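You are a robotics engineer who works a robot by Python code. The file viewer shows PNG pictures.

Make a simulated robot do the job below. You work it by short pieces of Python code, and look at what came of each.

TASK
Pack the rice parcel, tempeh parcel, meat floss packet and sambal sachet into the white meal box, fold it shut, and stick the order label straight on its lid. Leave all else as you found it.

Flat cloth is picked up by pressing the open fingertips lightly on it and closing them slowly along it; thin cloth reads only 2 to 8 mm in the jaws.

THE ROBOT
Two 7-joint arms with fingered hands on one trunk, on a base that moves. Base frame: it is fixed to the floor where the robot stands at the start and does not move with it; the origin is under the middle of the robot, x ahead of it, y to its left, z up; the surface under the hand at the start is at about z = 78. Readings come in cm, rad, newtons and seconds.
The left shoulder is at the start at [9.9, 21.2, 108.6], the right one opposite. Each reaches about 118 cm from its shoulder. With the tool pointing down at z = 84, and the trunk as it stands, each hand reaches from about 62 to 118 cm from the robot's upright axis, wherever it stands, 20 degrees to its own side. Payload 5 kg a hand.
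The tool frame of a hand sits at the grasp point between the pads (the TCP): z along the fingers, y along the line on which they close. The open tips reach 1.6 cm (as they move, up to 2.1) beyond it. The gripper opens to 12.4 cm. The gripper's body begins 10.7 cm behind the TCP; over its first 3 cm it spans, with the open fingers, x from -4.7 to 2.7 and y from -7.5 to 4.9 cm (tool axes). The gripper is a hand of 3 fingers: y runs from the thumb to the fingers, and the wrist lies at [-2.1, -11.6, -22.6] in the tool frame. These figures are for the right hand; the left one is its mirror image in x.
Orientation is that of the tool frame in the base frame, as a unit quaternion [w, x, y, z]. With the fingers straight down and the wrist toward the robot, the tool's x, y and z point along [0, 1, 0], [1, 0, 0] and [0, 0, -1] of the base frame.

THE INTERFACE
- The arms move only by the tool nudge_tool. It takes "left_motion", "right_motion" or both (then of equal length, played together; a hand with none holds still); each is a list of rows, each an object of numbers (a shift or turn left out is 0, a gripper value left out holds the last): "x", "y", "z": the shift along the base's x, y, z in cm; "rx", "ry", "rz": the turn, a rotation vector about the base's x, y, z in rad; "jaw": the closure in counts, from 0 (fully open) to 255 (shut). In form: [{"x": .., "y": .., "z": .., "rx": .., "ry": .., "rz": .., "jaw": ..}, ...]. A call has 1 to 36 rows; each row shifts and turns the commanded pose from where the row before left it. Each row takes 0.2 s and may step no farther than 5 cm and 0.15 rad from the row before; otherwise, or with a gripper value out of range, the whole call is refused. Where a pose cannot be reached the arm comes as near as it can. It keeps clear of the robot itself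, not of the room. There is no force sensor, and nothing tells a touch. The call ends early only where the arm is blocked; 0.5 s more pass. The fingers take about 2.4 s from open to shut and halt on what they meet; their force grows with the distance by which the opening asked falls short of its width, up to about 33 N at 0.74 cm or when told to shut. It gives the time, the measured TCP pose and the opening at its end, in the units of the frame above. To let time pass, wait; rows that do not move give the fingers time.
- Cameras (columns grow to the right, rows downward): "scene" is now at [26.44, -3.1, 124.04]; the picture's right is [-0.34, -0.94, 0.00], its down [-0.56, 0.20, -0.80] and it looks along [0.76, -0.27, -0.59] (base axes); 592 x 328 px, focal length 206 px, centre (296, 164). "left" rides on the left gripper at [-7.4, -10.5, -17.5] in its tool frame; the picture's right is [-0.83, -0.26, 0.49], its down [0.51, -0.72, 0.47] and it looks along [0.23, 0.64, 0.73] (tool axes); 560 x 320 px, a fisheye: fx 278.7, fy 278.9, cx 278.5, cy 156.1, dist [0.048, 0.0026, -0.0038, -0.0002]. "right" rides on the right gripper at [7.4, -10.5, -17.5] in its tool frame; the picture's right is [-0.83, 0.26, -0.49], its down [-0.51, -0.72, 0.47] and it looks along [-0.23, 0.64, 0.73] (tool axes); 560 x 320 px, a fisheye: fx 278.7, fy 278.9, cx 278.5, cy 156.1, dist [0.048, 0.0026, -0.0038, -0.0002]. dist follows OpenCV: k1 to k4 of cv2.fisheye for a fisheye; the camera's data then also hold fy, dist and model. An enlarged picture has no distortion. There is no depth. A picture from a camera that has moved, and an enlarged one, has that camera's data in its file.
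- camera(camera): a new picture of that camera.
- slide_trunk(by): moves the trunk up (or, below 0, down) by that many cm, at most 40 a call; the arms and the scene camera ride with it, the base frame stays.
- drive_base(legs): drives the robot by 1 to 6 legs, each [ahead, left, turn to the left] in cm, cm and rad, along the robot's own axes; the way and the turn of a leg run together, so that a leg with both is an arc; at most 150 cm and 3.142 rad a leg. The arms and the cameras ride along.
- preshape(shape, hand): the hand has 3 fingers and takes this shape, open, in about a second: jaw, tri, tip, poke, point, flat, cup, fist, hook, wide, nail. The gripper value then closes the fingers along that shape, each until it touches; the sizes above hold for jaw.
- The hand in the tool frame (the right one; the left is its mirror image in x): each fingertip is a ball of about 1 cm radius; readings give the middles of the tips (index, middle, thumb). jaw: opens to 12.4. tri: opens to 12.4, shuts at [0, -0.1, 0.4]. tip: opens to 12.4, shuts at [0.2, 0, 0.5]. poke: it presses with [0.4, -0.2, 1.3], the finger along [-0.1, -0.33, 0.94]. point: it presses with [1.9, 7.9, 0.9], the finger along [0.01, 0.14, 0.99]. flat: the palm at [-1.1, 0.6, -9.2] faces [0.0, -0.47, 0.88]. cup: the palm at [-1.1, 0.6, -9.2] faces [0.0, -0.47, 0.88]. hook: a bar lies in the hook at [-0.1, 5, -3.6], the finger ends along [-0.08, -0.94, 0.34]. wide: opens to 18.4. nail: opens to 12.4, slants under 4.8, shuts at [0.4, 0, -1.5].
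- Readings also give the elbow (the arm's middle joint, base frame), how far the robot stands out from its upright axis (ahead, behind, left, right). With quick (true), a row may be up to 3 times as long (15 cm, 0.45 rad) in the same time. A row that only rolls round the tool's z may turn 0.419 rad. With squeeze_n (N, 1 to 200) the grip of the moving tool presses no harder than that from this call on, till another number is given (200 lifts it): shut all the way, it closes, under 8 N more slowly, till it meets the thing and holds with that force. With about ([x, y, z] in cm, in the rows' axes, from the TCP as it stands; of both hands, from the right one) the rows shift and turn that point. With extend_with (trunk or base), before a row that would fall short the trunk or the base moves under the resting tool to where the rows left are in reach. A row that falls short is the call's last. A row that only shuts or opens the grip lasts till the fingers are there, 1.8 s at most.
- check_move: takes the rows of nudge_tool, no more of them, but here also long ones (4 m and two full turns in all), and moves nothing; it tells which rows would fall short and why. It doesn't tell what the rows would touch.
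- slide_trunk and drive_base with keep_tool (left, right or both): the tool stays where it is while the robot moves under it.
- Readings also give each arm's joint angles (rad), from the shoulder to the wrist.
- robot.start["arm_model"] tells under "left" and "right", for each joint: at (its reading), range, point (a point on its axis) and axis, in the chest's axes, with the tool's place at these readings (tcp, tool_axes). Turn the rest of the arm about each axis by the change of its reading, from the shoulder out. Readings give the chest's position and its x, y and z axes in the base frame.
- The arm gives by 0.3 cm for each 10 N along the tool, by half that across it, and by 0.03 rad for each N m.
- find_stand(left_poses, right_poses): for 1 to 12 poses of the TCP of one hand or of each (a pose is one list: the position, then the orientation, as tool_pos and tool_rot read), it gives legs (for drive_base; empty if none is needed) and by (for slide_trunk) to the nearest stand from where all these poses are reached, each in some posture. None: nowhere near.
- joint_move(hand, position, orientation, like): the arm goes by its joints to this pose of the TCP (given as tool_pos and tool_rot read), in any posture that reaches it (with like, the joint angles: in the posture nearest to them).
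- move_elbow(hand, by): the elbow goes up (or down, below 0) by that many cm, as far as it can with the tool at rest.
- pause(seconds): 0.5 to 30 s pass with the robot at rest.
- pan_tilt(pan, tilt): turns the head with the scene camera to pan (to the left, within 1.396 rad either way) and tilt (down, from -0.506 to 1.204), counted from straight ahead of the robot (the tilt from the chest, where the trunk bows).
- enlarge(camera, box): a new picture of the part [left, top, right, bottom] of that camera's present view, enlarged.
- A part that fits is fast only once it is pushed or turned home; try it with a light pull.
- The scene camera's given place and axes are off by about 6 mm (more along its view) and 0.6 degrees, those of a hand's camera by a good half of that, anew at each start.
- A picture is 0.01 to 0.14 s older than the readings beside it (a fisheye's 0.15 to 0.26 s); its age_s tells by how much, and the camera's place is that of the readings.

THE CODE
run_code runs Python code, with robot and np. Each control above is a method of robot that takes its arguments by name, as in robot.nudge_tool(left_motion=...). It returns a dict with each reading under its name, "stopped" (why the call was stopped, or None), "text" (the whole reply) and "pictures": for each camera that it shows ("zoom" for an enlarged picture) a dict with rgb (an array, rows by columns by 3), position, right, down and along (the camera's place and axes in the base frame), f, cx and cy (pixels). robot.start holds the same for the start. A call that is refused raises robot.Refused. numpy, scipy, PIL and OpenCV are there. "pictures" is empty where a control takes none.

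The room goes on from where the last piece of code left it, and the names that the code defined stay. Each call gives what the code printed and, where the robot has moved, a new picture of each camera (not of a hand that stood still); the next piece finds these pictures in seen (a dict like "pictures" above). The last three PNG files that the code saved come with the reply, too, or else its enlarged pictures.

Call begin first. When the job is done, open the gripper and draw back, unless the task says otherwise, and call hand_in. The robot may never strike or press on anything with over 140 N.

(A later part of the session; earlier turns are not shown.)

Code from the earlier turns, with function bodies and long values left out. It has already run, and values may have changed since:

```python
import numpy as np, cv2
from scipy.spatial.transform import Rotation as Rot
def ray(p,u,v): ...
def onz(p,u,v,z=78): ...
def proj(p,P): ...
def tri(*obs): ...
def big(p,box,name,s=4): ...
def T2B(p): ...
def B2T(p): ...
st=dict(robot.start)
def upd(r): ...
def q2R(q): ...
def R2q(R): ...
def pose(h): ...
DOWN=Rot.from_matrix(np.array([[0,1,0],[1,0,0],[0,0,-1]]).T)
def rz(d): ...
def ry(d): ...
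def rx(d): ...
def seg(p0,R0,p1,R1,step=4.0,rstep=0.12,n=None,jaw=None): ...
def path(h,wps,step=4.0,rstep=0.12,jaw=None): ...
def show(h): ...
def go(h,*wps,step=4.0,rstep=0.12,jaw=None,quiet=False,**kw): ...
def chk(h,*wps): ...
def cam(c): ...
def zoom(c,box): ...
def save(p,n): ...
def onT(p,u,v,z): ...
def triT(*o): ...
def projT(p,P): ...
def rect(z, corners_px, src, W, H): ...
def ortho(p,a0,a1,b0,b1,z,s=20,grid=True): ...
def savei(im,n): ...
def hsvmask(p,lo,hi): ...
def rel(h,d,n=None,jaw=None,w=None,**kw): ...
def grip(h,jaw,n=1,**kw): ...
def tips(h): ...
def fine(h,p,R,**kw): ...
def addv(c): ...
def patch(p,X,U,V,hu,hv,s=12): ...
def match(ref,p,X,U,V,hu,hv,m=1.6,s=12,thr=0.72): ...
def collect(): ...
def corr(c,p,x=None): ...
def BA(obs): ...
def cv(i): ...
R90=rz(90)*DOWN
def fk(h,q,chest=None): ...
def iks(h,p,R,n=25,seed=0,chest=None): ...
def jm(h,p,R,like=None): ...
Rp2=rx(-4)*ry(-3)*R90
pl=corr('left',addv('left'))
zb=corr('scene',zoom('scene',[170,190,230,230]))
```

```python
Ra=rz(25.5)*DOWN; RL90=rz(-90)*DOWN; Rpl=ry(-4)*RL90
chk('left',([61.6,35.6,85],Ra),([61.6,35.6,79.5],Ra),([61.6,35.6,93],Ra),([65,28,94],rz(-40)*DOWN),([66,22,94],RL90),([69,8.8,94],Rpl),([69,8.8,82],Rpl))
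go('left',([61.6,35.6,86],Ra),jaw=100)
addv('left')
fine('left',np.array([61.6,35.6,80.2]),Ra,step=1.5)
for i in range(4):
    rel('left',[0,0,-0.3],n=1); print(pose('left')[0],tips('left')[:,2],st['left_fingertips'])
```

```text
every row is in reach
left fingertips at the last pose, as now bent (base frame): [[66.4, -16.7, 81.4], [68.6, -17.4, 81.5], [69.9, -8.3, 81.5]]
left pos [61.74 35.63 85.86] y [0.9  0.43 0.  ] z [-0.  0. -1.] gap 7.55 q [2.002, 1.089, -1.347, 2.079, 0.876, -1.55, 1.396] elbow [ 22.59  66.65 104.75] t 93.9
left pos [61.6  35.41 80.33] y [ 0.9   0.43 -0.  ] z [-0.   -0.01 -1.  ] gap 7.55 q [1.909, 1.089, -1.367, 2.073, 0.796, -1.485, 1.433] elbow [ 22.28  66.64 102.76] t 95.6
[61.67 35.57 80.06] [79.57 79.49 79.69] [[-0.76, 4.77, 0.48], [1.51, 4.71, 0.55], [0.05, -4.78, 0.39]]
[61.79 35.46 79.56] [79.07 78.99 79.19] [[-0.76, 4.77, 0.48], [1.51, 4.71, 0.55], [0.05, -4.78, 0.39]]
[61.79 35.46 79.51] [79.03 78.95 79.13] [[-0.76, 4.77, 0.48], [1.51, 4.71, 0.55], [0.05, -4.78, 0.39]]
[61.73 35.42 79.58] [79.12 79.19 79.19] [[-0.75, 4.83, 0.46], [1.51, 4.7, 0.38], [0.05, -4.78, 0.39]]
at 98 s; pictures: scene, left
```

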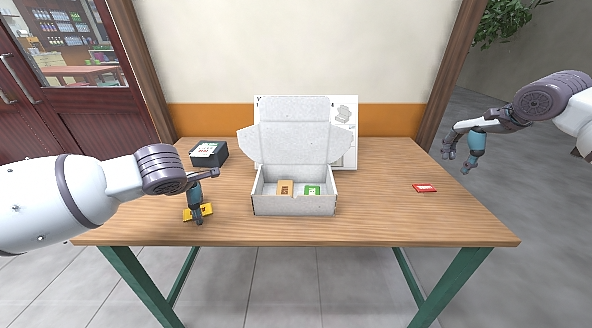

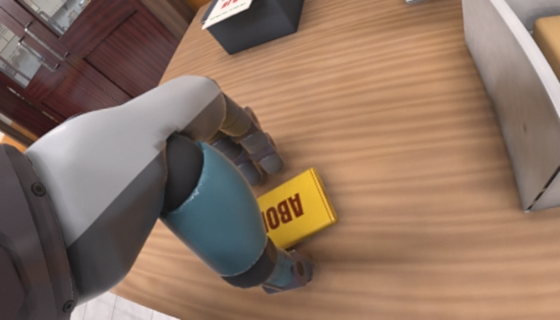

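```python
rel('left',[0,0,0.45],n=1); show('left')
grip('left',255,squeeze_n=7)
grip('left',255,n=3)
grip('left',255,n=2)
save(cam('left'),'a.png')
rel('left',[0,0,4],n=5); show('left')
save(zoom('scene',[150,165,240,235]),'b.png')
```

```text
left pos [61.55 35.51 79.69] y [ 0.9   0.43 -0.  ] z [ 0.   -0.01 -1.  ] gap 7.6 q [1.906, 1.089, -1.384, 2.072, 0.78, -1.47, 1.443] elbow [ 22.1   66.76 102.41] t 98.6
left gap 4.57 tips [[-0.84, 2.96, 0.47], [1.59, 3.19, 0.55], [-0.05, -3.56, 0.42]]
left gap 4.58 tips [[-0.84, 2.96, 0.47], [1.6, 3.1, 0.35], [0.04, -3.7, 0.38]]
left gap 4.58 tips [[-0.84, 2.96, 0.47], [1.6, 3.1, 0.35], [0.04, -3.7, 0.38]]
left pos [61.71 35.36 83.59] y [ 0.9   0.43 -0.  ] z [-0.   -0.01 -1.  ] gap 1.66 q [1.95, 1.091, -1.33, 2.08, 0.845, -1.529, 1.405] elbow [ 22.32  67.15 103.56] t 103.1
at 103 s; pictures: scene, left, a.png, b.png
```

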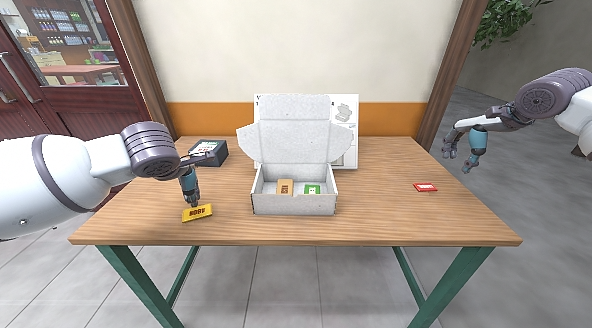

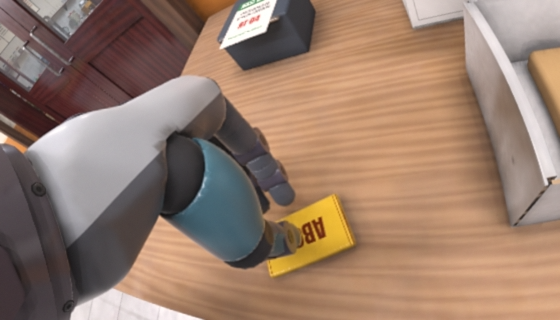

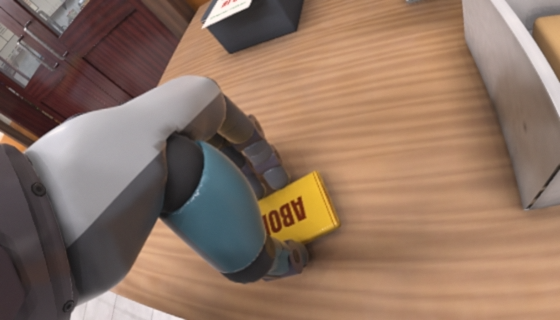

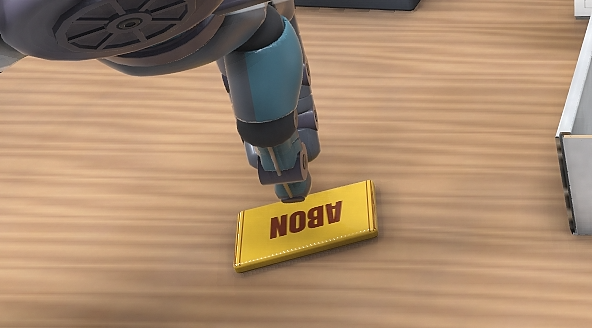

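```python
go('left',([61.6,35.6,88],Ra))
r=upd(robot.preshape(shape='nail',hand='left')); print(st['left_finger_gap'],st['left_fingertips'])
ims=[]
for j in (110,130,145,160,180,220,255):
    grip('left',j,squeeze_n=20)
    if j in(130,160,220): ims.append(zoom('left',[200,120,360,300])['rgb'])
savei(np.hstack(ims),'a.png')
```

```text
left pos [61.57 35.63 88.04] y [ 0.9   0.43 -0.  ] z [-0.   -0.01 -1.  ] gap 0.0 q [2.025, 1.094, -1.311, 2.084, 0.915, -1.58, 1.377] elbow [ 22.47  66.92 104.85] t 104.3
11.33 [[-0.12, 6.98, 0.47], [1.3, -0.55, -5.37], [0.0, -6.88, 0.35]]
left gap 7.11 tips [[0.02, 4.55, 0.42], [1.24, -0.43, -5.77], [0.1, -4.58, 0.26]]
left gap 6.11 tips [[-0.12, 3.99, -0.36], [1.24, -0.43, -5.77], [0.16, -4.1, -0.54]]
left gap 5.44 tips [[-0.36, 3.15, -0.97], [1.3, -0.52, -5.85], [-0.21, -3.23, -1.09]]
left gap 4.46 tips [[-0.28, 3.18, -1.49], [1.29, -0.41, -5.71], [-0.29, -3.31, -1.61]]
left gap 3.58 tips [[-0.47, 2.68, -1.41], [1.29, -0.41, -5.71], [-0.28, -2.86, -1.63]]
left gap 1.6 tips [[-0.49, 1.85, -1.45], [1.29, -0.41, -5.71], [-0.29, -1.92, -1.59]]
left gap 0.02 tips [[-0.75, 0.53, -1.49], [1.32, -0.51, -5.89], [-0.31, -0.95, -1.7]]
at 115 s; pictures: scene, left, a.png
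```

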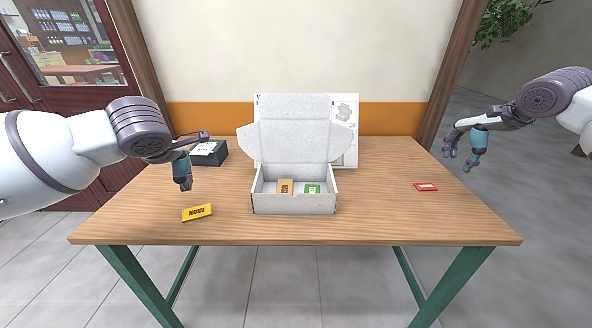

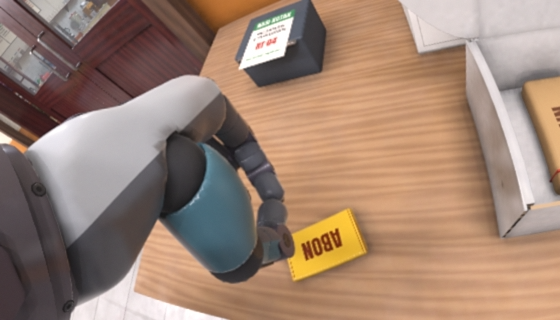

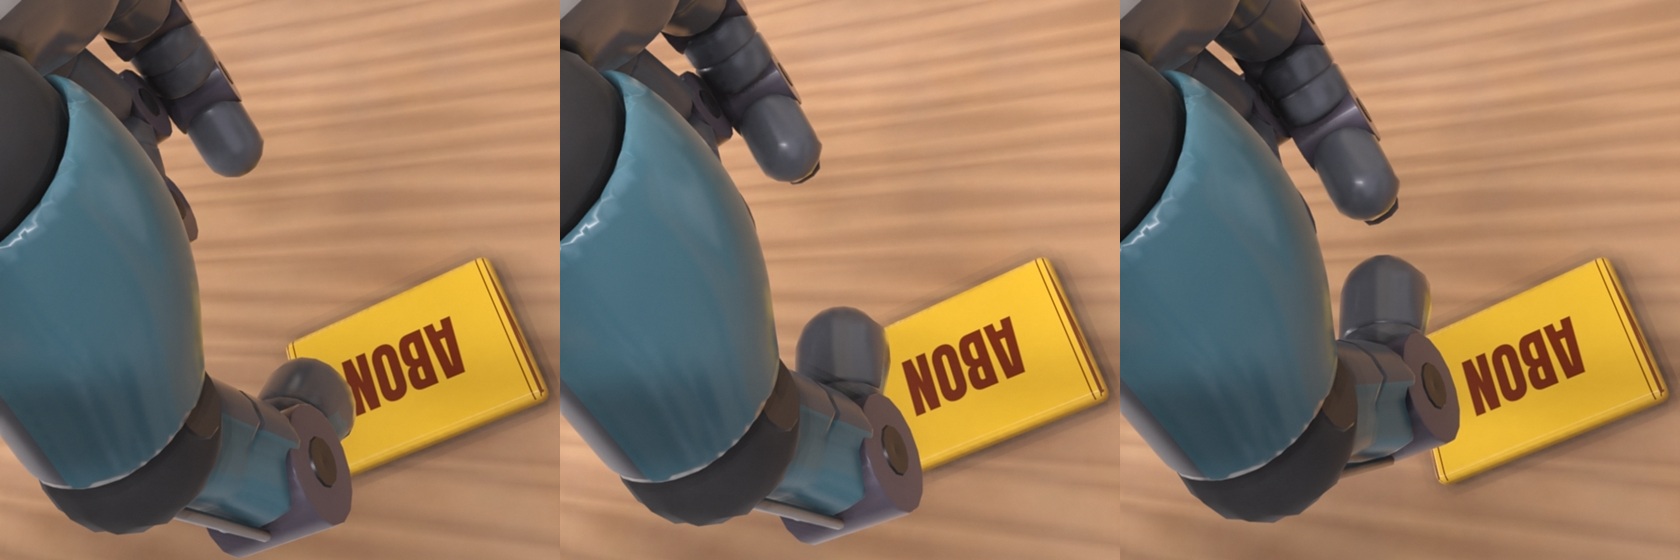

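```python
upd(robot.preshape(shape='jaw',hand='left')); grip('left',110)
pl=corr('left',cam('left')); zb=corr('scene',zoom('scene',[170,190,230,230]))
savei(np.hstack([ortho(p,55,70,28,44,78.7,s=25) for p in (pl,zb)]),'c.png')
```

```text
left gap 7.02 tips [[-0.84, 4.53, 0.52], [1.5, 4.53, 0.43], [-0.01, -4.6, 0.42]]
at 117 s; pictures: scene, left, c.png
```

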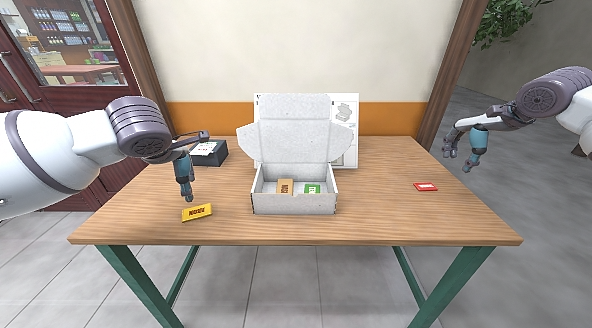

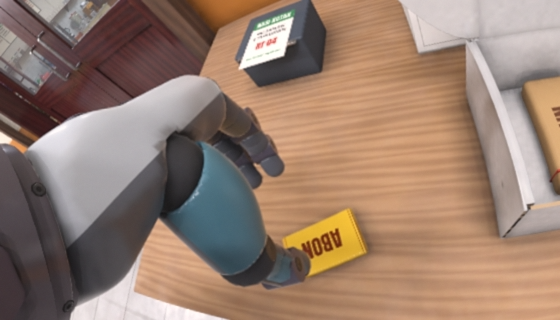

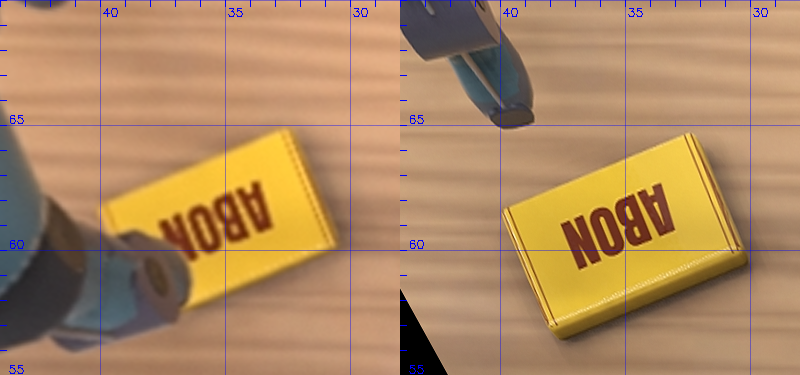

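```python
Ra=rz(23)*DOWN*rx(-1.0)
c=np.array([61.1,35.35,80.3])
fine('left',c,Ra,step=2)
grip('left',125)
p=pose('left')[0]
rel('left',[0,0,79.35-p[2]],n=2); show('left'); print(tips('left')[:,2])
grip('left',255,squeeze_n=7)
grip('left',255,n=3); show('left'); print(tips('left')[:,2])
rel('left',[0,0,1.0],n=5); show('left')
save(zoom('scene',[170,185,230,235]),'a.png')
rel('left',[0,0,2.0],n=5); show('left')
save(zoom('scene',[170,185,230,235]),'b.png')
```

```text
left pos [61.01 35.5  80.19] y [0.92 0.39 0.02] z [ 0.01  0.01 -1.  ] gap 7.02 q [1.901, 1.108, -1.36, 2.101, 0.778, -1.461, 1.4] elbow [ 21.43  67.18 102.32] t 119.5
left gap 6.31 tips [[-0.92, 4.03, 0.43], [1.56, 4.17, 0.45], [-0.03, -4.11, 0.42]]
left pos [60.89 35.59 79.71] y [0.92 0.39 0.01] z [ 0.01  0.   -1.  ] gap 6.32 q [1.89, 1.108, -1.36, 2.096, 0.771, -1.452, 1.401] elbow [ 21.35  67.34 102.47] t 121.3
[79.25 79.32 79.23]
left gap 4.51 tips [[-0.79, 2.93, 0.48], [1.44, 2.92, 0.43], [-0.01, -3.79, 0.38]]
left gap 4.51 tips [[-0.79, 2.93, 0.48], [1.44, 2.92, 0.43], [-0.01, -3.79, 0.38]]
left pos [60.87 35.55 79.73] y [0.92 0.39 0.01] z [ 0.01  0.   -1.  ] gap 4.51 q [1.89, 1.108, -1.36, 2.096, 0.773, -1.452, 1.401] elbow [ 20.96  67.3  101.94] t 123.7
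[79.28 79.33 79.31]
left pos [61.17 35.5  80.52] y [0.92 0.39 0.01] z [ 0.01  0.   -1.  ] gap 3.14 q [1.899, 1.11, -1.351, 2.098, 0.78, -1.463, 1.395] elbow [ 21.39  67.4  102.37] t 125.2
left pos [61.16 35.67 82.27] y [0.92 0.39 0.01] z [ 0.01  0.   -1.  ] gap 0.0 q [1.936, 1.114, -1.351, 2.105, 0.813, -1.48, 1.384] elbow [ 21.33  67.22 103.38] t 127.2
at 127 s; pictures: scene, left, a.png, b.png
```

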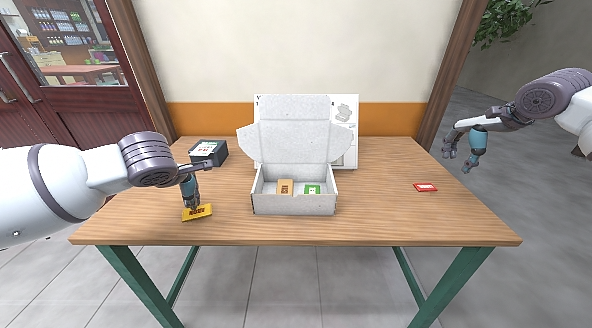

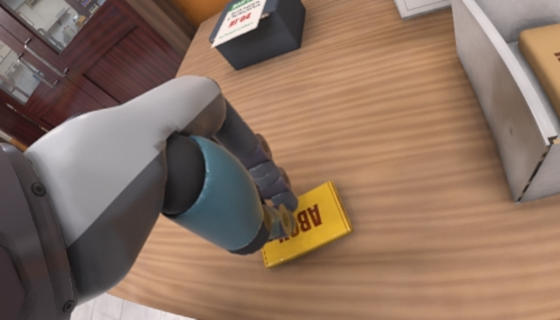

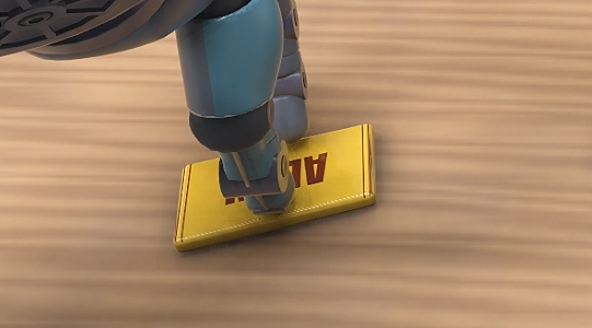

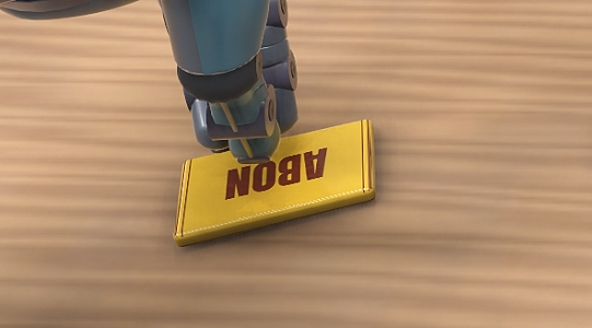

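```python
go('left',([61.0,35.4,85],Ra))
upd(robot.preshape(shape='nail',hand='left'))
ims=[]
for j in (112,120,128,136,144,152,160,168):
    grip('left',j,squeeze_n=20,n=2)
go('left',([61.0,35.4,85],rz(23)*DOWN))
grip('left',144,n=2)
pl=corr('left',cam('left')); zb=corr('scene',zoom('scene',[170,190,230,230]))
savei(np.hstack([ortho(p,55,70,28,44,78.7,s=25) for p in (pl,zb)]),'c.png')
save(zoom('right',[200,100,360,300]),'a.png')
```

```text
left pos [60.88 35.21 85.02] y [0.92 0.39 0.02] z [ 0.02  0.   -1.  ] gap 0.0 q [1.962, 1.108, -1.319, 2.115, 0.85, -1.524, 1.37] elbow [ 21.83  67.17 104.17] t 127.9
left gap 7.04 tips [[-0.01, 4.33, 0.28], [1.29, -0.41, -5.7], [0.15, -4.62, 0.2]]
left gap 6.84 tips [[-0.16, 2.71, -0.13], [1.3, -0.4, -6.19], [-0.15, -2.8, 0.27]]
left gap 6.24 tips [[-0.2, 3.95, -0.32], [1.34, -0.52, -5.73], [-0.08, -4.14, -0.36]]
left gap 5.86 tips [[-0.16, 3.39, -0.56], [1.3, -0.4, -5.92], [-0.07, -3.63, -0.79]]
left gap 5.4 tips [[-0.16, 3.66, -1.09], [1.37, -0.42, -5.7], [-0.1, -3.71, -1.07]]
left gap 5.08 tips [[-0.31, 3.17, -1.35], [1.26, -0.42, -5.9], [-0.35, -3.19, -1.33]]
left gap 4.58 tips [[-0.29, 3.31, -1.46], [1.35, -0.38, -5.71], [-0.29, -3.37, -1.62]]
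left gap 4.3 tips [[-0.28, 3.3, -1.39], [1.29, -0.5, -5.63], [-0.19, -3.17, -1.65]]
left pos [61.16 35.37 85.1 ] y [0.92 0.39 0.01] z [ 0.01  0.01 -1.  ] gap 4.24 q [1.963, 1.105, -1.318, 2.107, 0.86, -1.532, 1.367] elbow [ 21.71  67.41 104.05] t 138.3
left gap 5.34 tips [[-0.13, 3.65, -1.0], [1.37, -0.43, -5.68], [-0.24, -3.86, -1.04]]
at 139 s; pictures: scene, left, c.png, a.png
```

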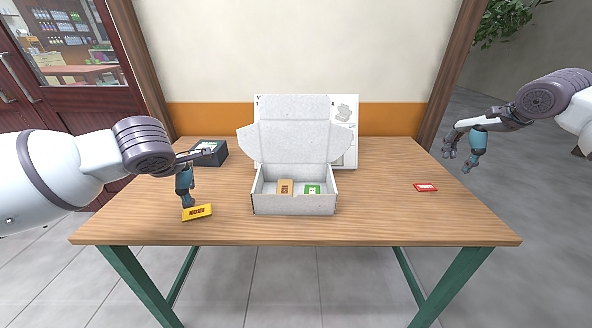

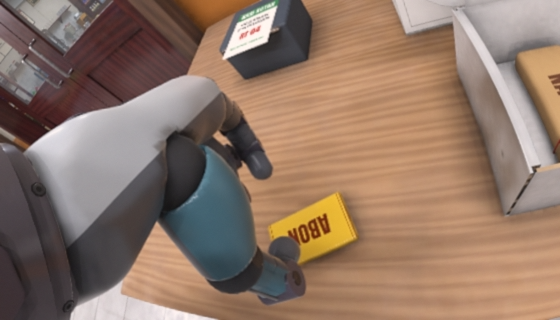

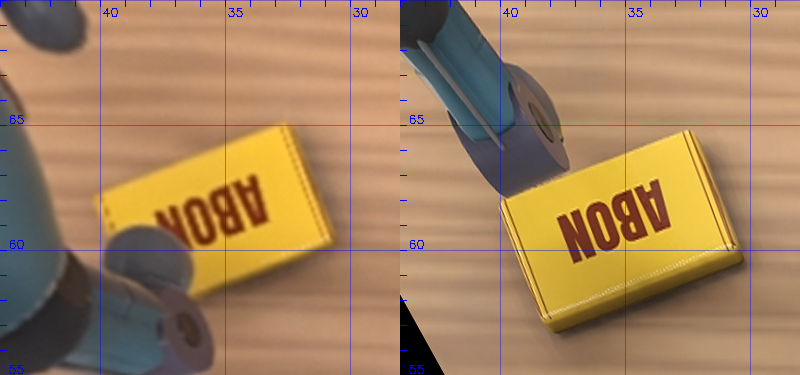

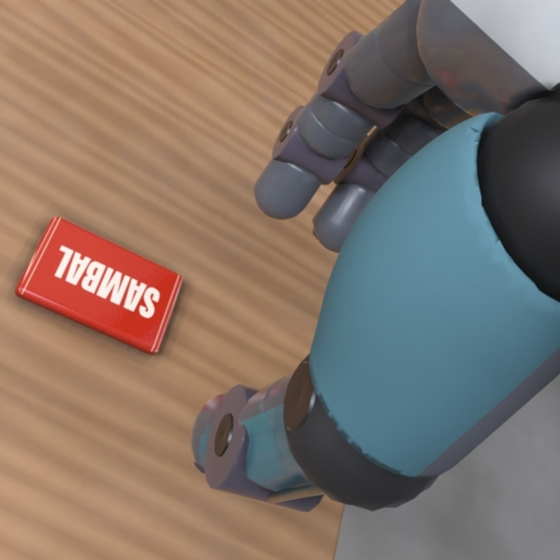

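```python
Ra=rz(22)*DOWN
grip('left',120); grip('left',138,n=3)
c=np.array([61.15,35.45,0])-Ra.apply([-0.2,-0.1,0]); 
fine('left',c+[0,0,79.8],Ra,step=1.5)
print(tips('left'))
save(zoom('left',[210,120,380,320]),'a.png')
for i in range(7):
    rel('left',[0,0,-0.3],n=1); print(pose('left')[0],tips('left')[[0,2],2],st['left_fingertips'],st['left_finger_gap'])
save(zoom('left',[210,120,380,320]),'b.png')
```

```text
left gap 6.53 tips [[0.05, 4.2, -0.05], [1.37, -0.43, -5.68], [-0.02, -4.38, -0.11]]
left gap 5.6 tips [[-0.2, 3.68, -0.66], [1.37, -0.43, -5.68], [-0.12, -3.84, -0.79]]
left pos [61.22 35.71 79.94] y [ 0.93  0.37 -0.01] z [-0.01 -0.   -1.  ] gap 5.68 q [1.925, 1.115, -1.374, 2.087, 0.813, -1.44, 1.372] elbow [ 21.3   67.46 102.53] t 143.5
[[64.71 36.89 80.57]
 [60.34 36.84 85.62]
 [57.7  34.17 80.76]]
[61.36 35.59 79.51] [80.14 80.33] [[-0.2, 3.68, -0.66], [1.37, -0.43, -5.68], [-0.12, -3.84, -0.79]] 5.68
[61.34 35.65 79.3 ] [79.93 80.12] [[-0.2, 3.68, -0.66], [1.37, -0.43, -5.68], [-0.12, -3.84, -0.79]] 5.68
[61.24 35.7  78.97] [79.6  79.79] [[-0.2, 3.68, -0.66], [1.37, -0.43, -5.68], [-0.12, -3.84, -0.79]] 5.68
[61.25 35.56 78.67] [79.3  79.49] [[-0.2, 3.68, -0.66], [1.37, -0.43, -5.68], [-0.12, -3.84, -0.79]] 5.68
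[61.26 35.62 78.43] [79.22 79.4 ] [[-0.21, 3.8, -0.82], [1.37, -0.43, -5.68], [-0.06, -3.88, -0.94]] 5.68
[61.26 35.62 78.39] [79.19 79.35] [[-0.21, 3.8, -0.82], [1.37, -0.43, -5.68], [-0.06, -3.88, -0.94]] 5.66
[61.29 35.59 78.35] [79.18 79.29] [[-0.21, 3.8, -0.82], [1.37, -0.43, -5.68], [-0.06, -3.88, -0.94]] 5.63
at 147 s; pictures: scene, left, a.png, b.png
```

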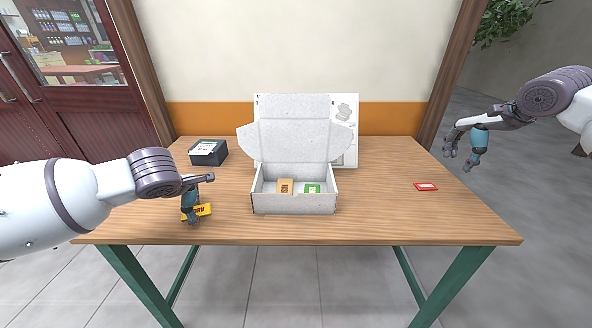

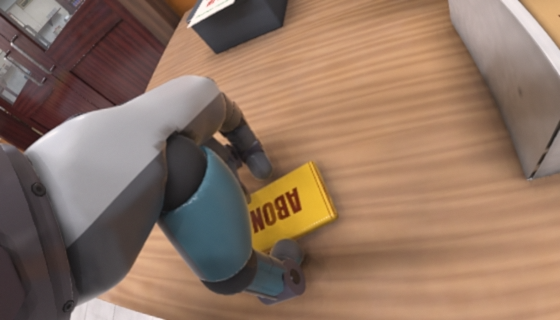

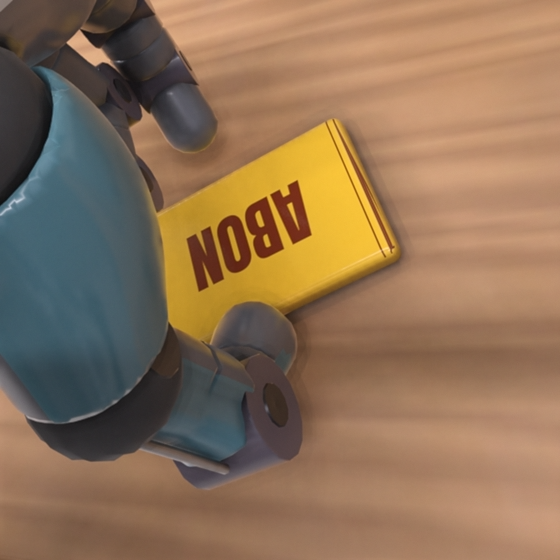

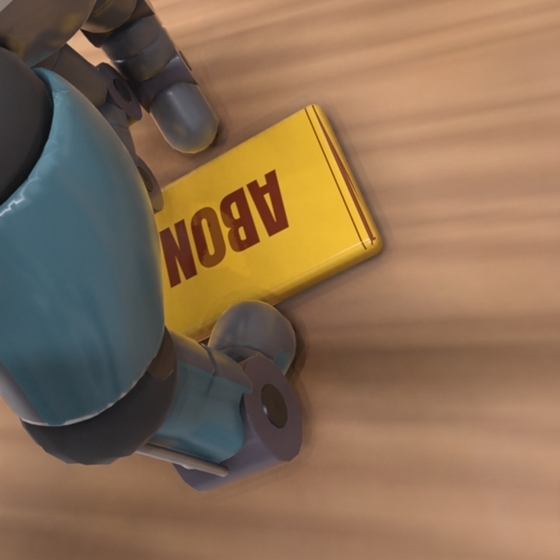

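```python
grip('left',255,squeeze_n=5)
rel('left',[0,0,-0.2],n=2);grip('left',255,n=2); show('left'); print(tips('left')[:,2])
save(zoom('left',[210,120,380,320]),'a.png')
rel('left',[0,0,3.2],n=4); show('left'); print(st['left_fingertips'])
save(zoom('left',[210,120,380,320]),'b.png')
save(zoom('scene',[170,185,230,235]),'c.png')
```

```text
left gap 4.99 tips [[-0.32, 3.3, -1.49], [1.37, -0.43, -5.68], [-0.31, -3.49, -1.41]]
left gap 4.49 tips [[-0.26, 3.27, -1.43], [1.35, -0.38, -6.82], [-0.2, -3.32, -1.52]]
left pos [61.12 35.67 77.82] y [ 0.93  0.37 -0.  ] z [-0. -0. -1.] gap 4.49 q [1.892, 1.112, -1.381, 2.079, 0.778, -1.415, 1.386] elbow [ 21.21  67.39 101.39] t 149.2
[79.24 84.64 79.35]
left pos [61.06 35.63 80.82] y [ 0.93  0.37 -0.01] z [-0.01 -0.   -1.  ] gap 4.35 q [1.932, 1.115, -1.365, 2.091, 0.826, -1.45, 1.367] elbow [ 21.34  67.42 102.99] t 150.4
[[-0.39, 3.2, -1.41], [1.32, -0.29, -6.9], [-0.34, -3.29, -1.64]]
at 150 s; pictures: scene, left, a.png, b.png, c.png
```

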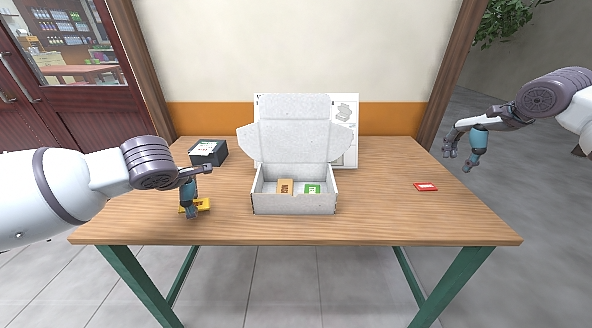

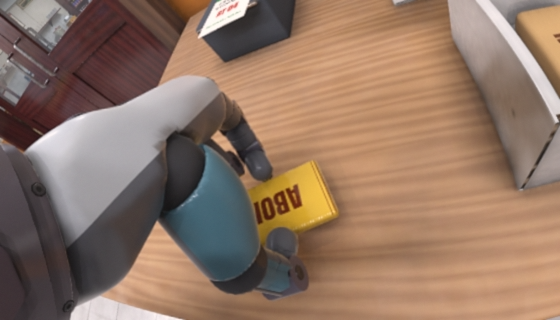

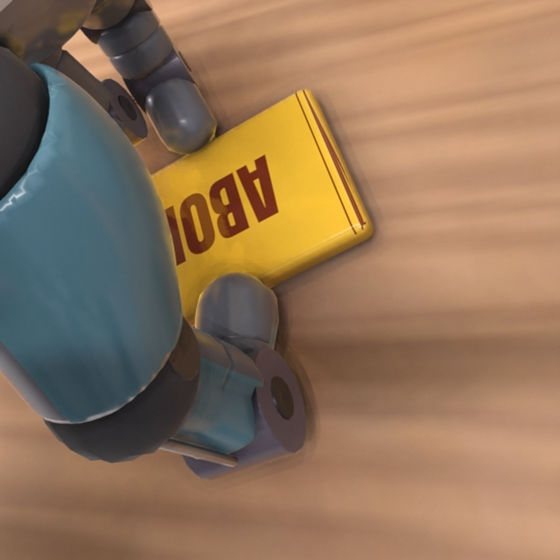

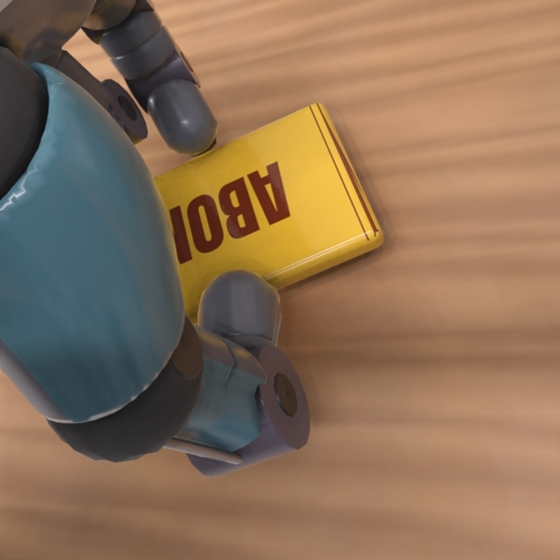

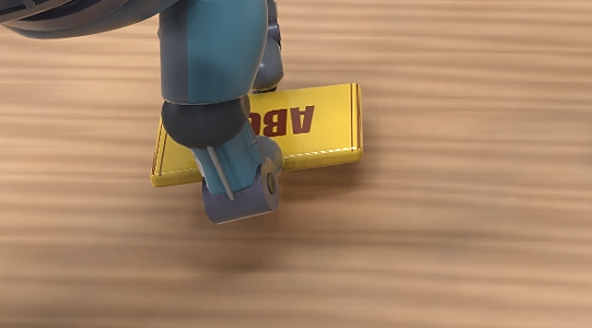

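```python
Rq=rz(-5)*DOWN
chk('left',([62,33,89.5],rz(10)*DOWN),([68,8.3,89.5],Rq),([68,8.3,81],Rq))
go('left',([62,34,84],rz(18)*DOWN),step=1,rstep=0.04)
if st['left_finger_gap']>4:
    go('left',([64,28,89.5],rz(8)*DOWN),step=1,rstep=0.04)
if st['left_finger_gap']>4:
    go('left',([68,8.3,89.5],Rq),step=1.3,rstep=0.04)
save(zoom('scene',[230,120,350,225]),'c.png')
```

```text
every row is in reach
left fingertips at the last pose, as now bent (base frame): [[70.2, -14.5, 82.4], [67.6, -11.6, 87.9], [64.2, -11.9, 82.6]]
left pos [62.13 34.08 84.  ] y [0.95 0.31 0.  ] z [ 0.01 -0.   -1.  ] gap 4.35 q [1.965, 1.093, -1.332, 2.084, 0.867, -1.461, 1.299] elbow [ 22.48  66.76 103.9 ] t 151.7
left pos [63.99 27.9  89.48] y [0.99 0.14 0.  ] z [ 0.  0. -1.] gap 4.35 q [2.051, 0.986, -1.306, 2.042, 0.963, -1.468, 1.152] elbow [ 26.72  64.09 104.68] t 153.9
left pos [67.97  8.25 89.68] y [ 1.   -0.09  0.  ] z [ 0. -0. -1.] gap 4.34 q [2.082, 0.621, -1.346, 1.871, 0.937, -1.464, 1.121] elbow [ 38.45  50.93 104.77] t 157.6
at 158 s; pictures: scene, left, c.png
```

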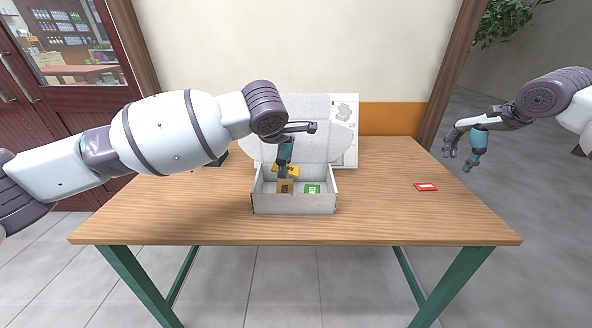

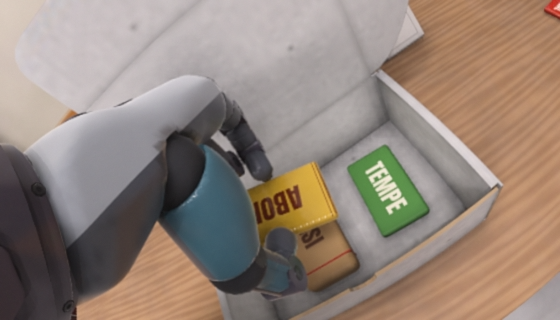

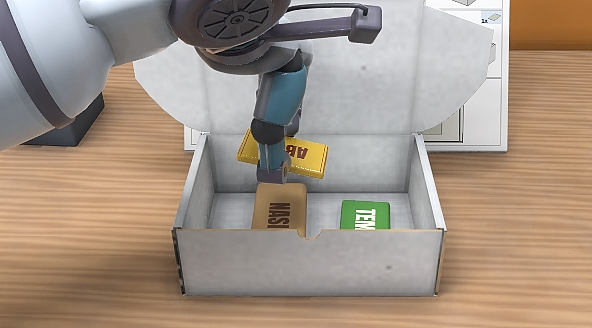

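```python
go('left',([69.0,8.3,85],Rq),step=1.3)
go('left',([69.0,8.3,81.4],Rq),step=0.8)
save(cam('left'),'a.png')
grip('left',135,squeeze_n=10,n=2)
save(cam('left'),'b.png')
go('left',([68.8,8.3,92],Rq),step=2)
go('left',([66,30,95],DOWN))
save(zoom('scene',[230,120,350,225]),'c.png')
```

```text
left pos [68.99  8.3  84.76] y [ 1.   -0.08 -0.  ] z [-0.  0. -1.] gap 4.34 q [2.023, 0.616, -1.375, 1.838, 0.883, -1.407, 1.121] elbow [ 38.36  50.83 102.23] t 158.8
left pos [68.98  8.44 81.57] y [ 1.   -0.08 -0.01] z [-0.01 -0.   -1.  ] gap 4.34 q [1.993, 0.621, -1.403, 1.836, 0.845, -1.37, 1.138] elbow [ 37.75  51.19 100.99] t 160.1
left gap 5.82 tips [[-0.06, 3.86, -0.57], [1.28, -0.46, -5.67], [-0.2, -4.0, -0.7]]
left pos [68.98  8.53 91.88] y [ 1.   -0.09  0.  ] z [ 0.  0. -1.] gap 5.82 q [2.115, 0.618, -1.335, 1.841, 0.974, -1.464, 1.086] elbow [ 38.69  50.94 105.9 ] t 163.2
left pos [65.93 29.91 94.83] y [ 1.  0. -0.] z [-0.  0. -1.] gap 5.82 q [2.098, 1.009, -1.255, 1.958, 1.093, -1.412, 0.923] elbow [ 26.14  64.47 107.01] t 165.1
at 165 s; pictures: scene, left, a.png, b.png, c.png
```

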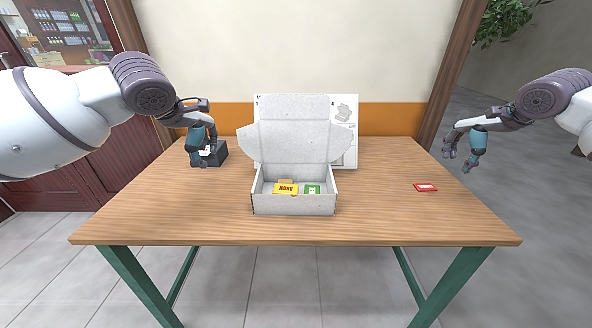

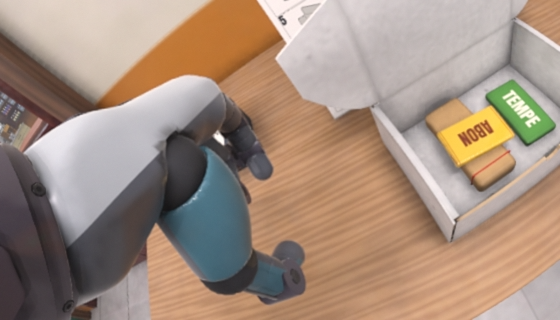

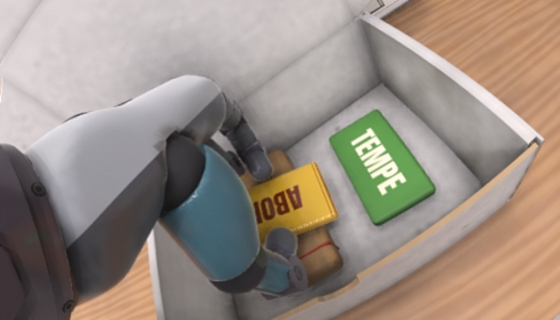

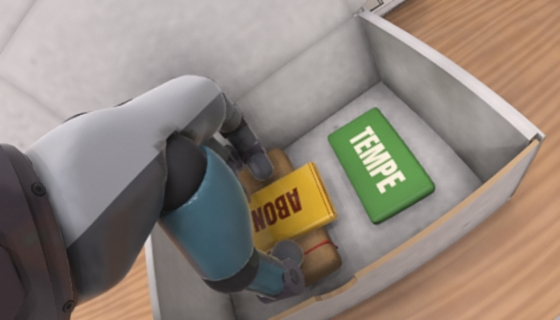

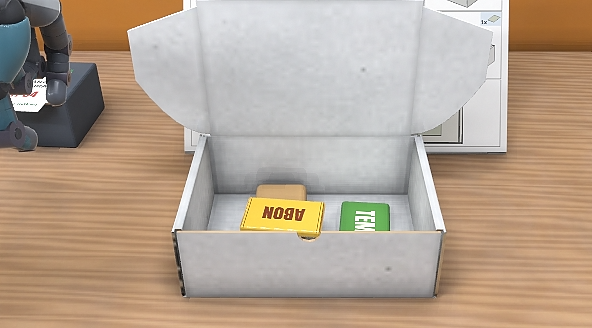

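```python
upd(robot.preshape(shape='nail',hand='right')); grip('right',145,n=3,squeeze_n=20)
go('right',([73,-42,85],DOWN))
pr=corr('right',addv('right')); zb=corr('scene',zoom('scene',[400,170,450,205]))
savei(np.hstack([ortho(p,69,80,-47,-35,78.55,s=30) for p in (pr,zb,cv(8),cv(15))]),'c.png')
```

```text
right gap 5.32 tips [[0.21, 3.71, -1.0], [-1.31, -0.41, -5.7], [0.19, -3.79, -1.2]]
right pos [ 72.72 -41.88  84.81] y [ 1.   -0.01 -0.01] z [-0.01  0.   -1.  ] gap 5.32 q [1.803, 1.148, -1.07, 1.618, 1.14, -1.131, 0.473] elbow [ 19.67 -59.   101.58] t 169.1
at 169 s; pictures: scene, right, c.png
```

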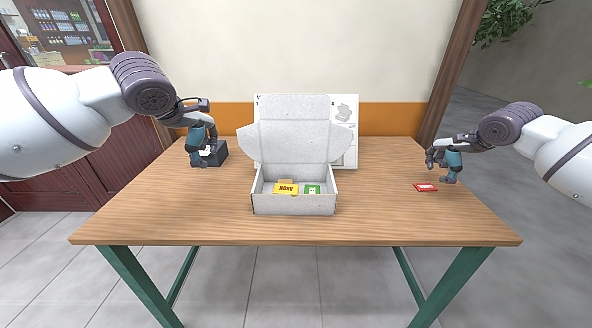

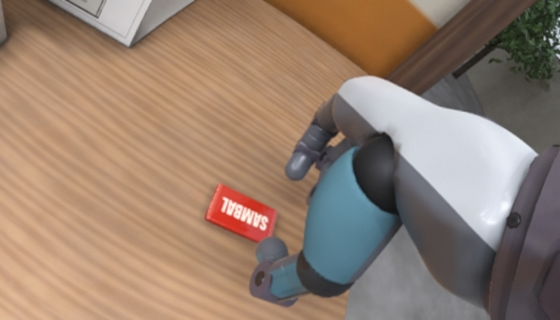

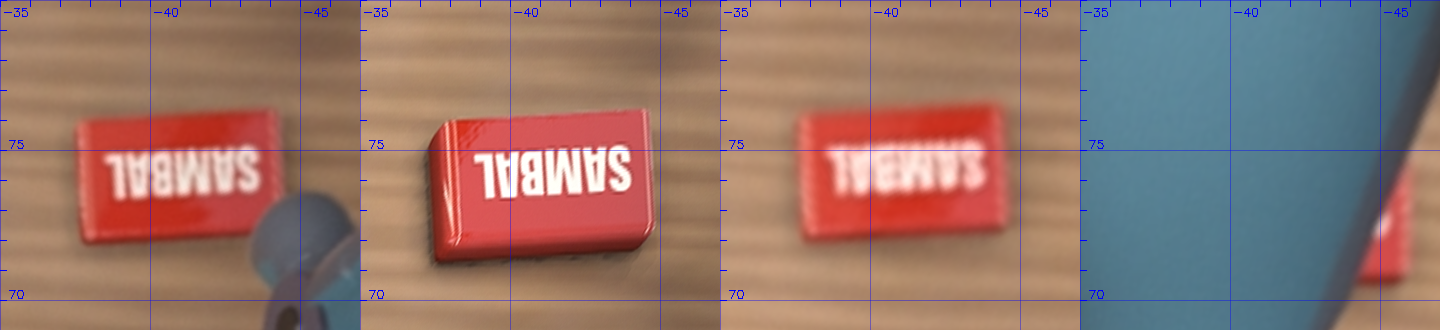

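```python
Rs=rz(3)*DOWN
c=np.array([74.2,-41.1,0])-Rs.apply([0.2,-0.05,0])
fine('right',c+[0,0,79.5],Rs,step=1.5)
print(tips('right'))
zc=pose('right')[0][2]
rel('right',[0,0,77.75-zc],n=4); show('right'); print(tips('right')[[0,2]])
save(zoom('right',[190,120,360,320]),'a.png')
grip('right',255,squeeze_n=5)
rel('right',[0,0,-0.15],n=2);grip('right',255,n=2); show('right'); print(tips('right')[:,2])
rel('right',[0,0,3.2],n=4); show('right'); print(st['right_fingertips'])
save(zoom('right',[190,120,360,320]),'b.png')
save(zoom('scene',[395,160,455,205]),'c.png')
```

```text
right pos [ 74.29 -41.23  79.53] y [1.   0.05 0.01] z [ 0.01  0.   -1.  ] gap 5.32 q [1.77, 1.121, -1.115, 1.566, 1.143, -1.021, 0.412] elbow [ 20.67 -57.83 100.05] t 170.9
[[ 77.98 -40.83  80.55]
 [ 73.92 -42.58  85.22]
 [ 70.49 -41.24  80.71]]
right pos [ 74.15 -41.25  78.02] y [1.   0.05 0.01] z [ 0.01  0.   -1.  ] gap 5.34 q [1.747, 1.121, -1.115, 1.564, 1.131, -0.997, 0.417] elbow [ 20.39 -57.98  99.53] t 171.9
[[ 77.83 -40.84  79.05]
 [ 70.34 -41.27  79.19]]
right gap 3.9 tips [[0.39, 2.77, -1.35], [-1.31, -0.41, -5.7], [0.13, -3.21, -1.57]]
right gap 3.43 tips [[0.4, 2.56, -1.48], [-1.3, -0.46, -6.89], [0.32, -2.83, -1.51]]
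right pos [ 74.07 -41.46  77.9 ] y [1.   0.05 0.01] z [ 0.01  0.   -1.  ] gap 3.43 q [1.744, 1.122, -1.115, 1.564, 1.131, -0.995, 0.417] elbow [ 20.48 -58.12  99.35] t 174.3
[79.4  84.78 79.39]
right pos [ 73.99 -41.2   81.04] y [1.   0.05 0.01] z [ 0.01  0.   -1.  ] gap 3.34 q [1.778, 1.126, -1.108, 1.573, 1.152, -1.038, 0.41] elbow [ 20.88 -58.24 100.83] t 176.4
[[0.41, 2.59, -1.4], [-1.3, -0.46, -6.89], [0.32, -2.83, -1.51]]
at 176 s; pictures: scene, right, a.png, b.png, c.png
```

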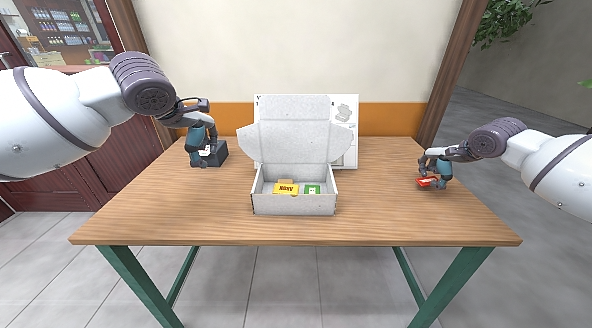

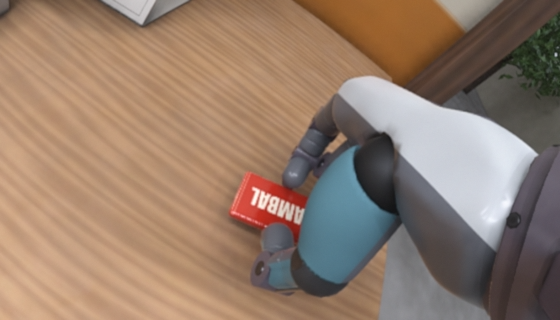

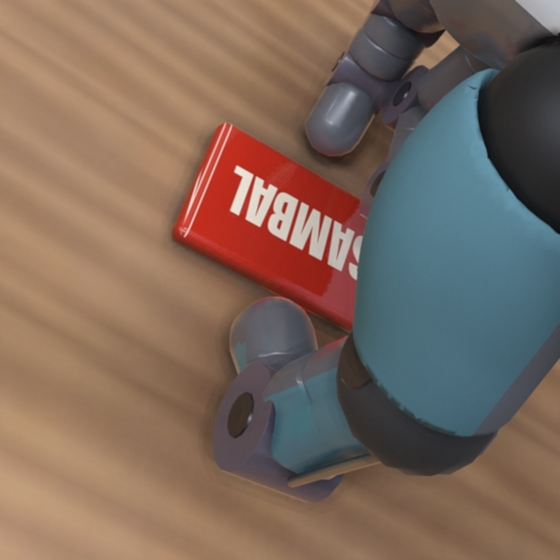

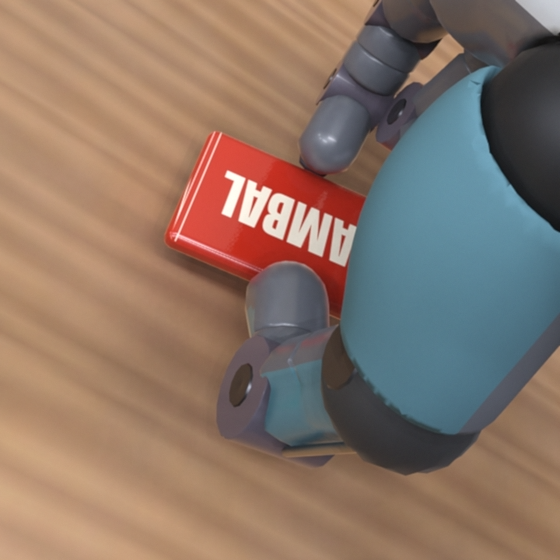

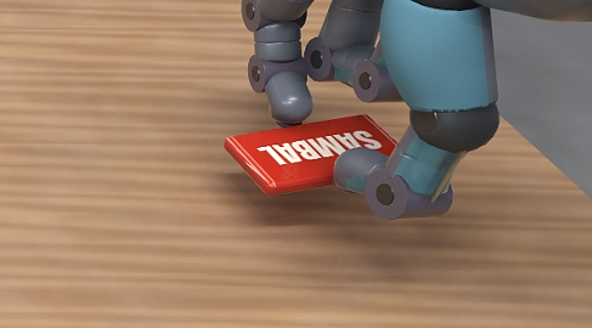

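```python
Rq=rz(8)*DOWN
chk('right',([70,-25,89.5],Rq),([68,-12,89.5],Rq),([69,0.2,89.5],Rq),([69,0.2,79.7],Rq))
go('right',([71,-28,86],Rq),([68,-16,89.5],Rq),step=1.4,rstep=0.04)
if st['right_finger_gap']>3:
    go('right',([68.5,0.2,89.5],Rq),([69,0.2,84],Rq),step=1.3,rstep=0.04)
save(zoom('scene',[240,120,360,225]),'c.png')
```

```text
every row is in reach
right fingertips at the last pose, as now bent (base frame): [[68.4, -21.0, 80.8], [65.2, -22.2, 86.3], [63.0, -20.2, 81.1]]
right pos [ 68.05 -16.13  89.11] y [ 0.99  0.14 -0.01] z [-0. -0. -1.] gap 3.36 q [1.916, 0.923, -1.134, 1.913, 1.019, -1.368, 0.792] elbow [ 29.1  -52.63 101.23] t 181.6
right pos [69.12  0.17 84.01] y [0.99 0.14 0.  ] z [ 0.    0.01 -1.  ] gap 3.36 q [1.904, 0.634, -1.232, 1.852, 0.838, -1.431, 1.004] elbow [ 37.   -41.77  98.16] t 185.6
at 186 s; pictures: scene, right, c.png
```

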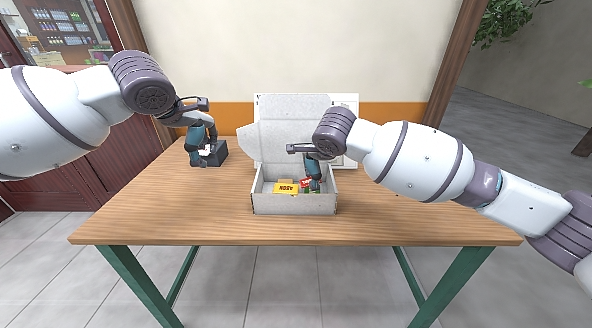

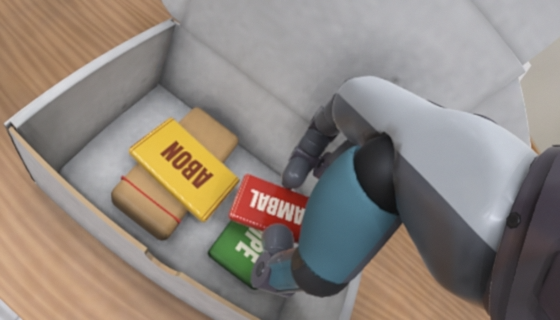

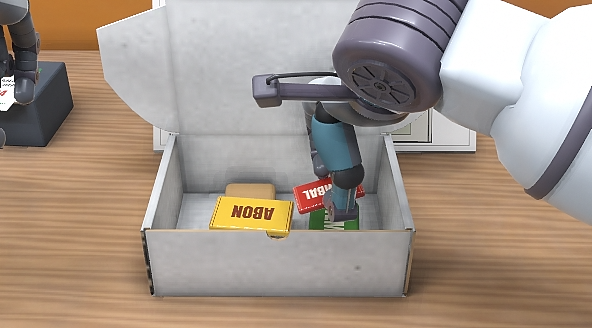

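```python
go('right',([69.1,-0.1,79.9],Rq),step=0.8)
grip('right',150,squeeze_n=10,n=2)
go('right',([69,-0.1,92],Rq),step=2)
go('right',([64,-22,96],DOWN))
save(zoom('scene',[240,120,360,225]),'c.png')
savei(ortho(corr('left',cam('left')),57,81,-10,21,80,s=20),'b.png')
```

```text
right pos [68.87  0.1  79.94] y [0.99 0.14 0.  ] z [ 0. -0. -1.] gap 3.3 q [1.85, 0.637, -1.25, 1.85, 0.78, -1.396, 1.011] elbow [ 36.79 -41.99  95.95] t 187.2
right gap 5.07 tips [[0.26, 3.55, -1.21], [-1.24, -0.34, -5.68], [0.18, -3.71, -1.37]]
right pos [69.13 -0.   91.96] y [0.99 0.14 0.  ] z [ 0.    0.01 -1.  ] gap 5.08 q [2.0, 0.627, -1.183, 1.845, 0.935, -1.511, 0.972] elbow [ 38.65 -41.59 101.68] t 190.7
right pos [ 63.82 -22.23  96.17] y [1. 0. 0.] z [ 0.  0. -1.] gap 5.08 q [1.967, 1.045, -1.058, 2.011, 1.086, -1.494, 0.874] elbow [ 24.76 -56.12 104.09] t 193.0
at 193 s; pictures: scene, right, c.png, b.png
```

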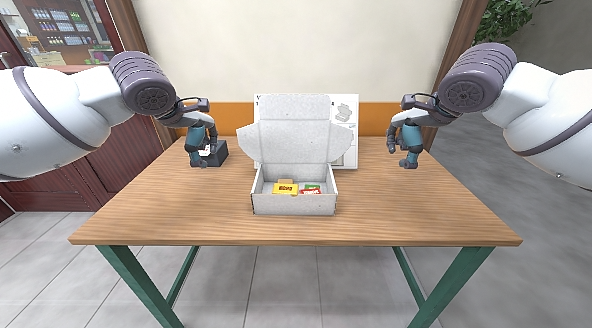

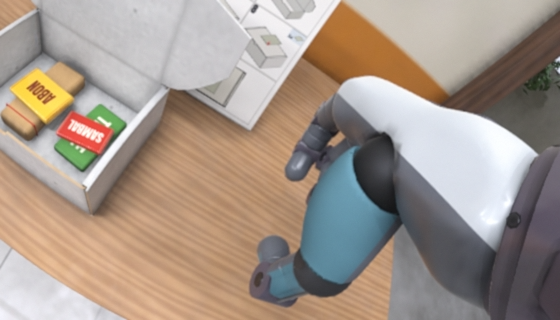

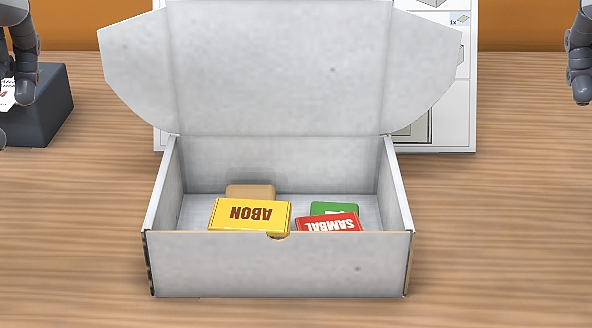

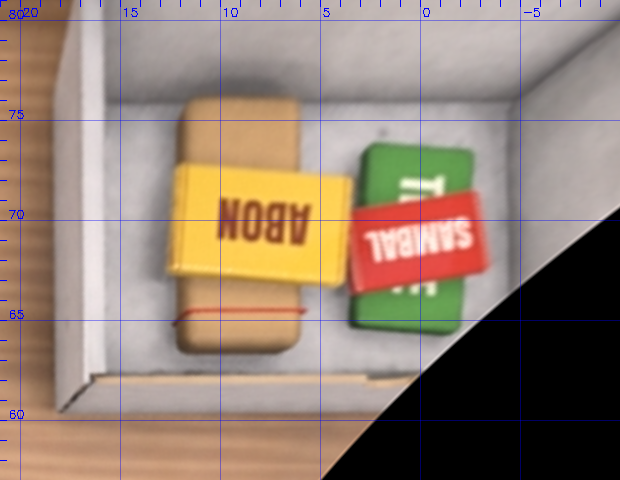

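```python
upd(robot.preshape(shape='poke',hand='left')); print(st['left_fingertips'],st['left_finger_gap'])
upd(robot.preshape(shape='jaw',hand='right'))
def frame(z,y):
    z=np.array(z,float);z/=np.linalg.norm(z);y=np.array(y,float);y-=z*(y@z);y/=np.linalg.norm(y)
    return Rot.from_matrix(np.stack([np.cross(y,z),y,z],1))
PK={'left':np.array([-0.4,-0.2,1.3]),'right':np.array([0.4,-0.2,1.3])}
Rbs=rz(-22)*frame([np.cos(.17),0,np.sin(.17)],[0,-1,0])
def at(pt,R,off): return (np.array(pt,float)-R.apply(off),R)
chk('left',([64,28,103],rz(-40)*ry(-30)*DOWN),at([68,16,100],Rbs,PK['left']),at([76.6,11,99.8],Rbs,PK['left']))
go('left',([64,28,103],rz(-40)*ry(-30)*DOWN),at([68,16,100],Rbs,PK['left']))
save(zoom('scene',[150,70,370,225]),'c.png')
```

```text
[[-0.44, 0.52, 0.6], [1.3, -0.39, -5.31], [-1.49, -0.12, -4.4]] 0.0
every row is in reach
left fingertips at the last pose, as now bent (base frame): [[75.4, -13.0, 99.8], [71.0, -8.6, 100.6], [71.8, -9.2, 98.6]]
left pos [ 67.03  15.83 100.38] y [-0.38 -0.93  0.  ] z [ 0.91 -0.37  0.17] gap 0.0 q [1.669, 1.098, -1.145, 2.047, 0.253, 0.175, -0.574] elbow [19.82 66.94 97.02] t 201.1
at 201 s; pictures: scene, right, left, c.png
```

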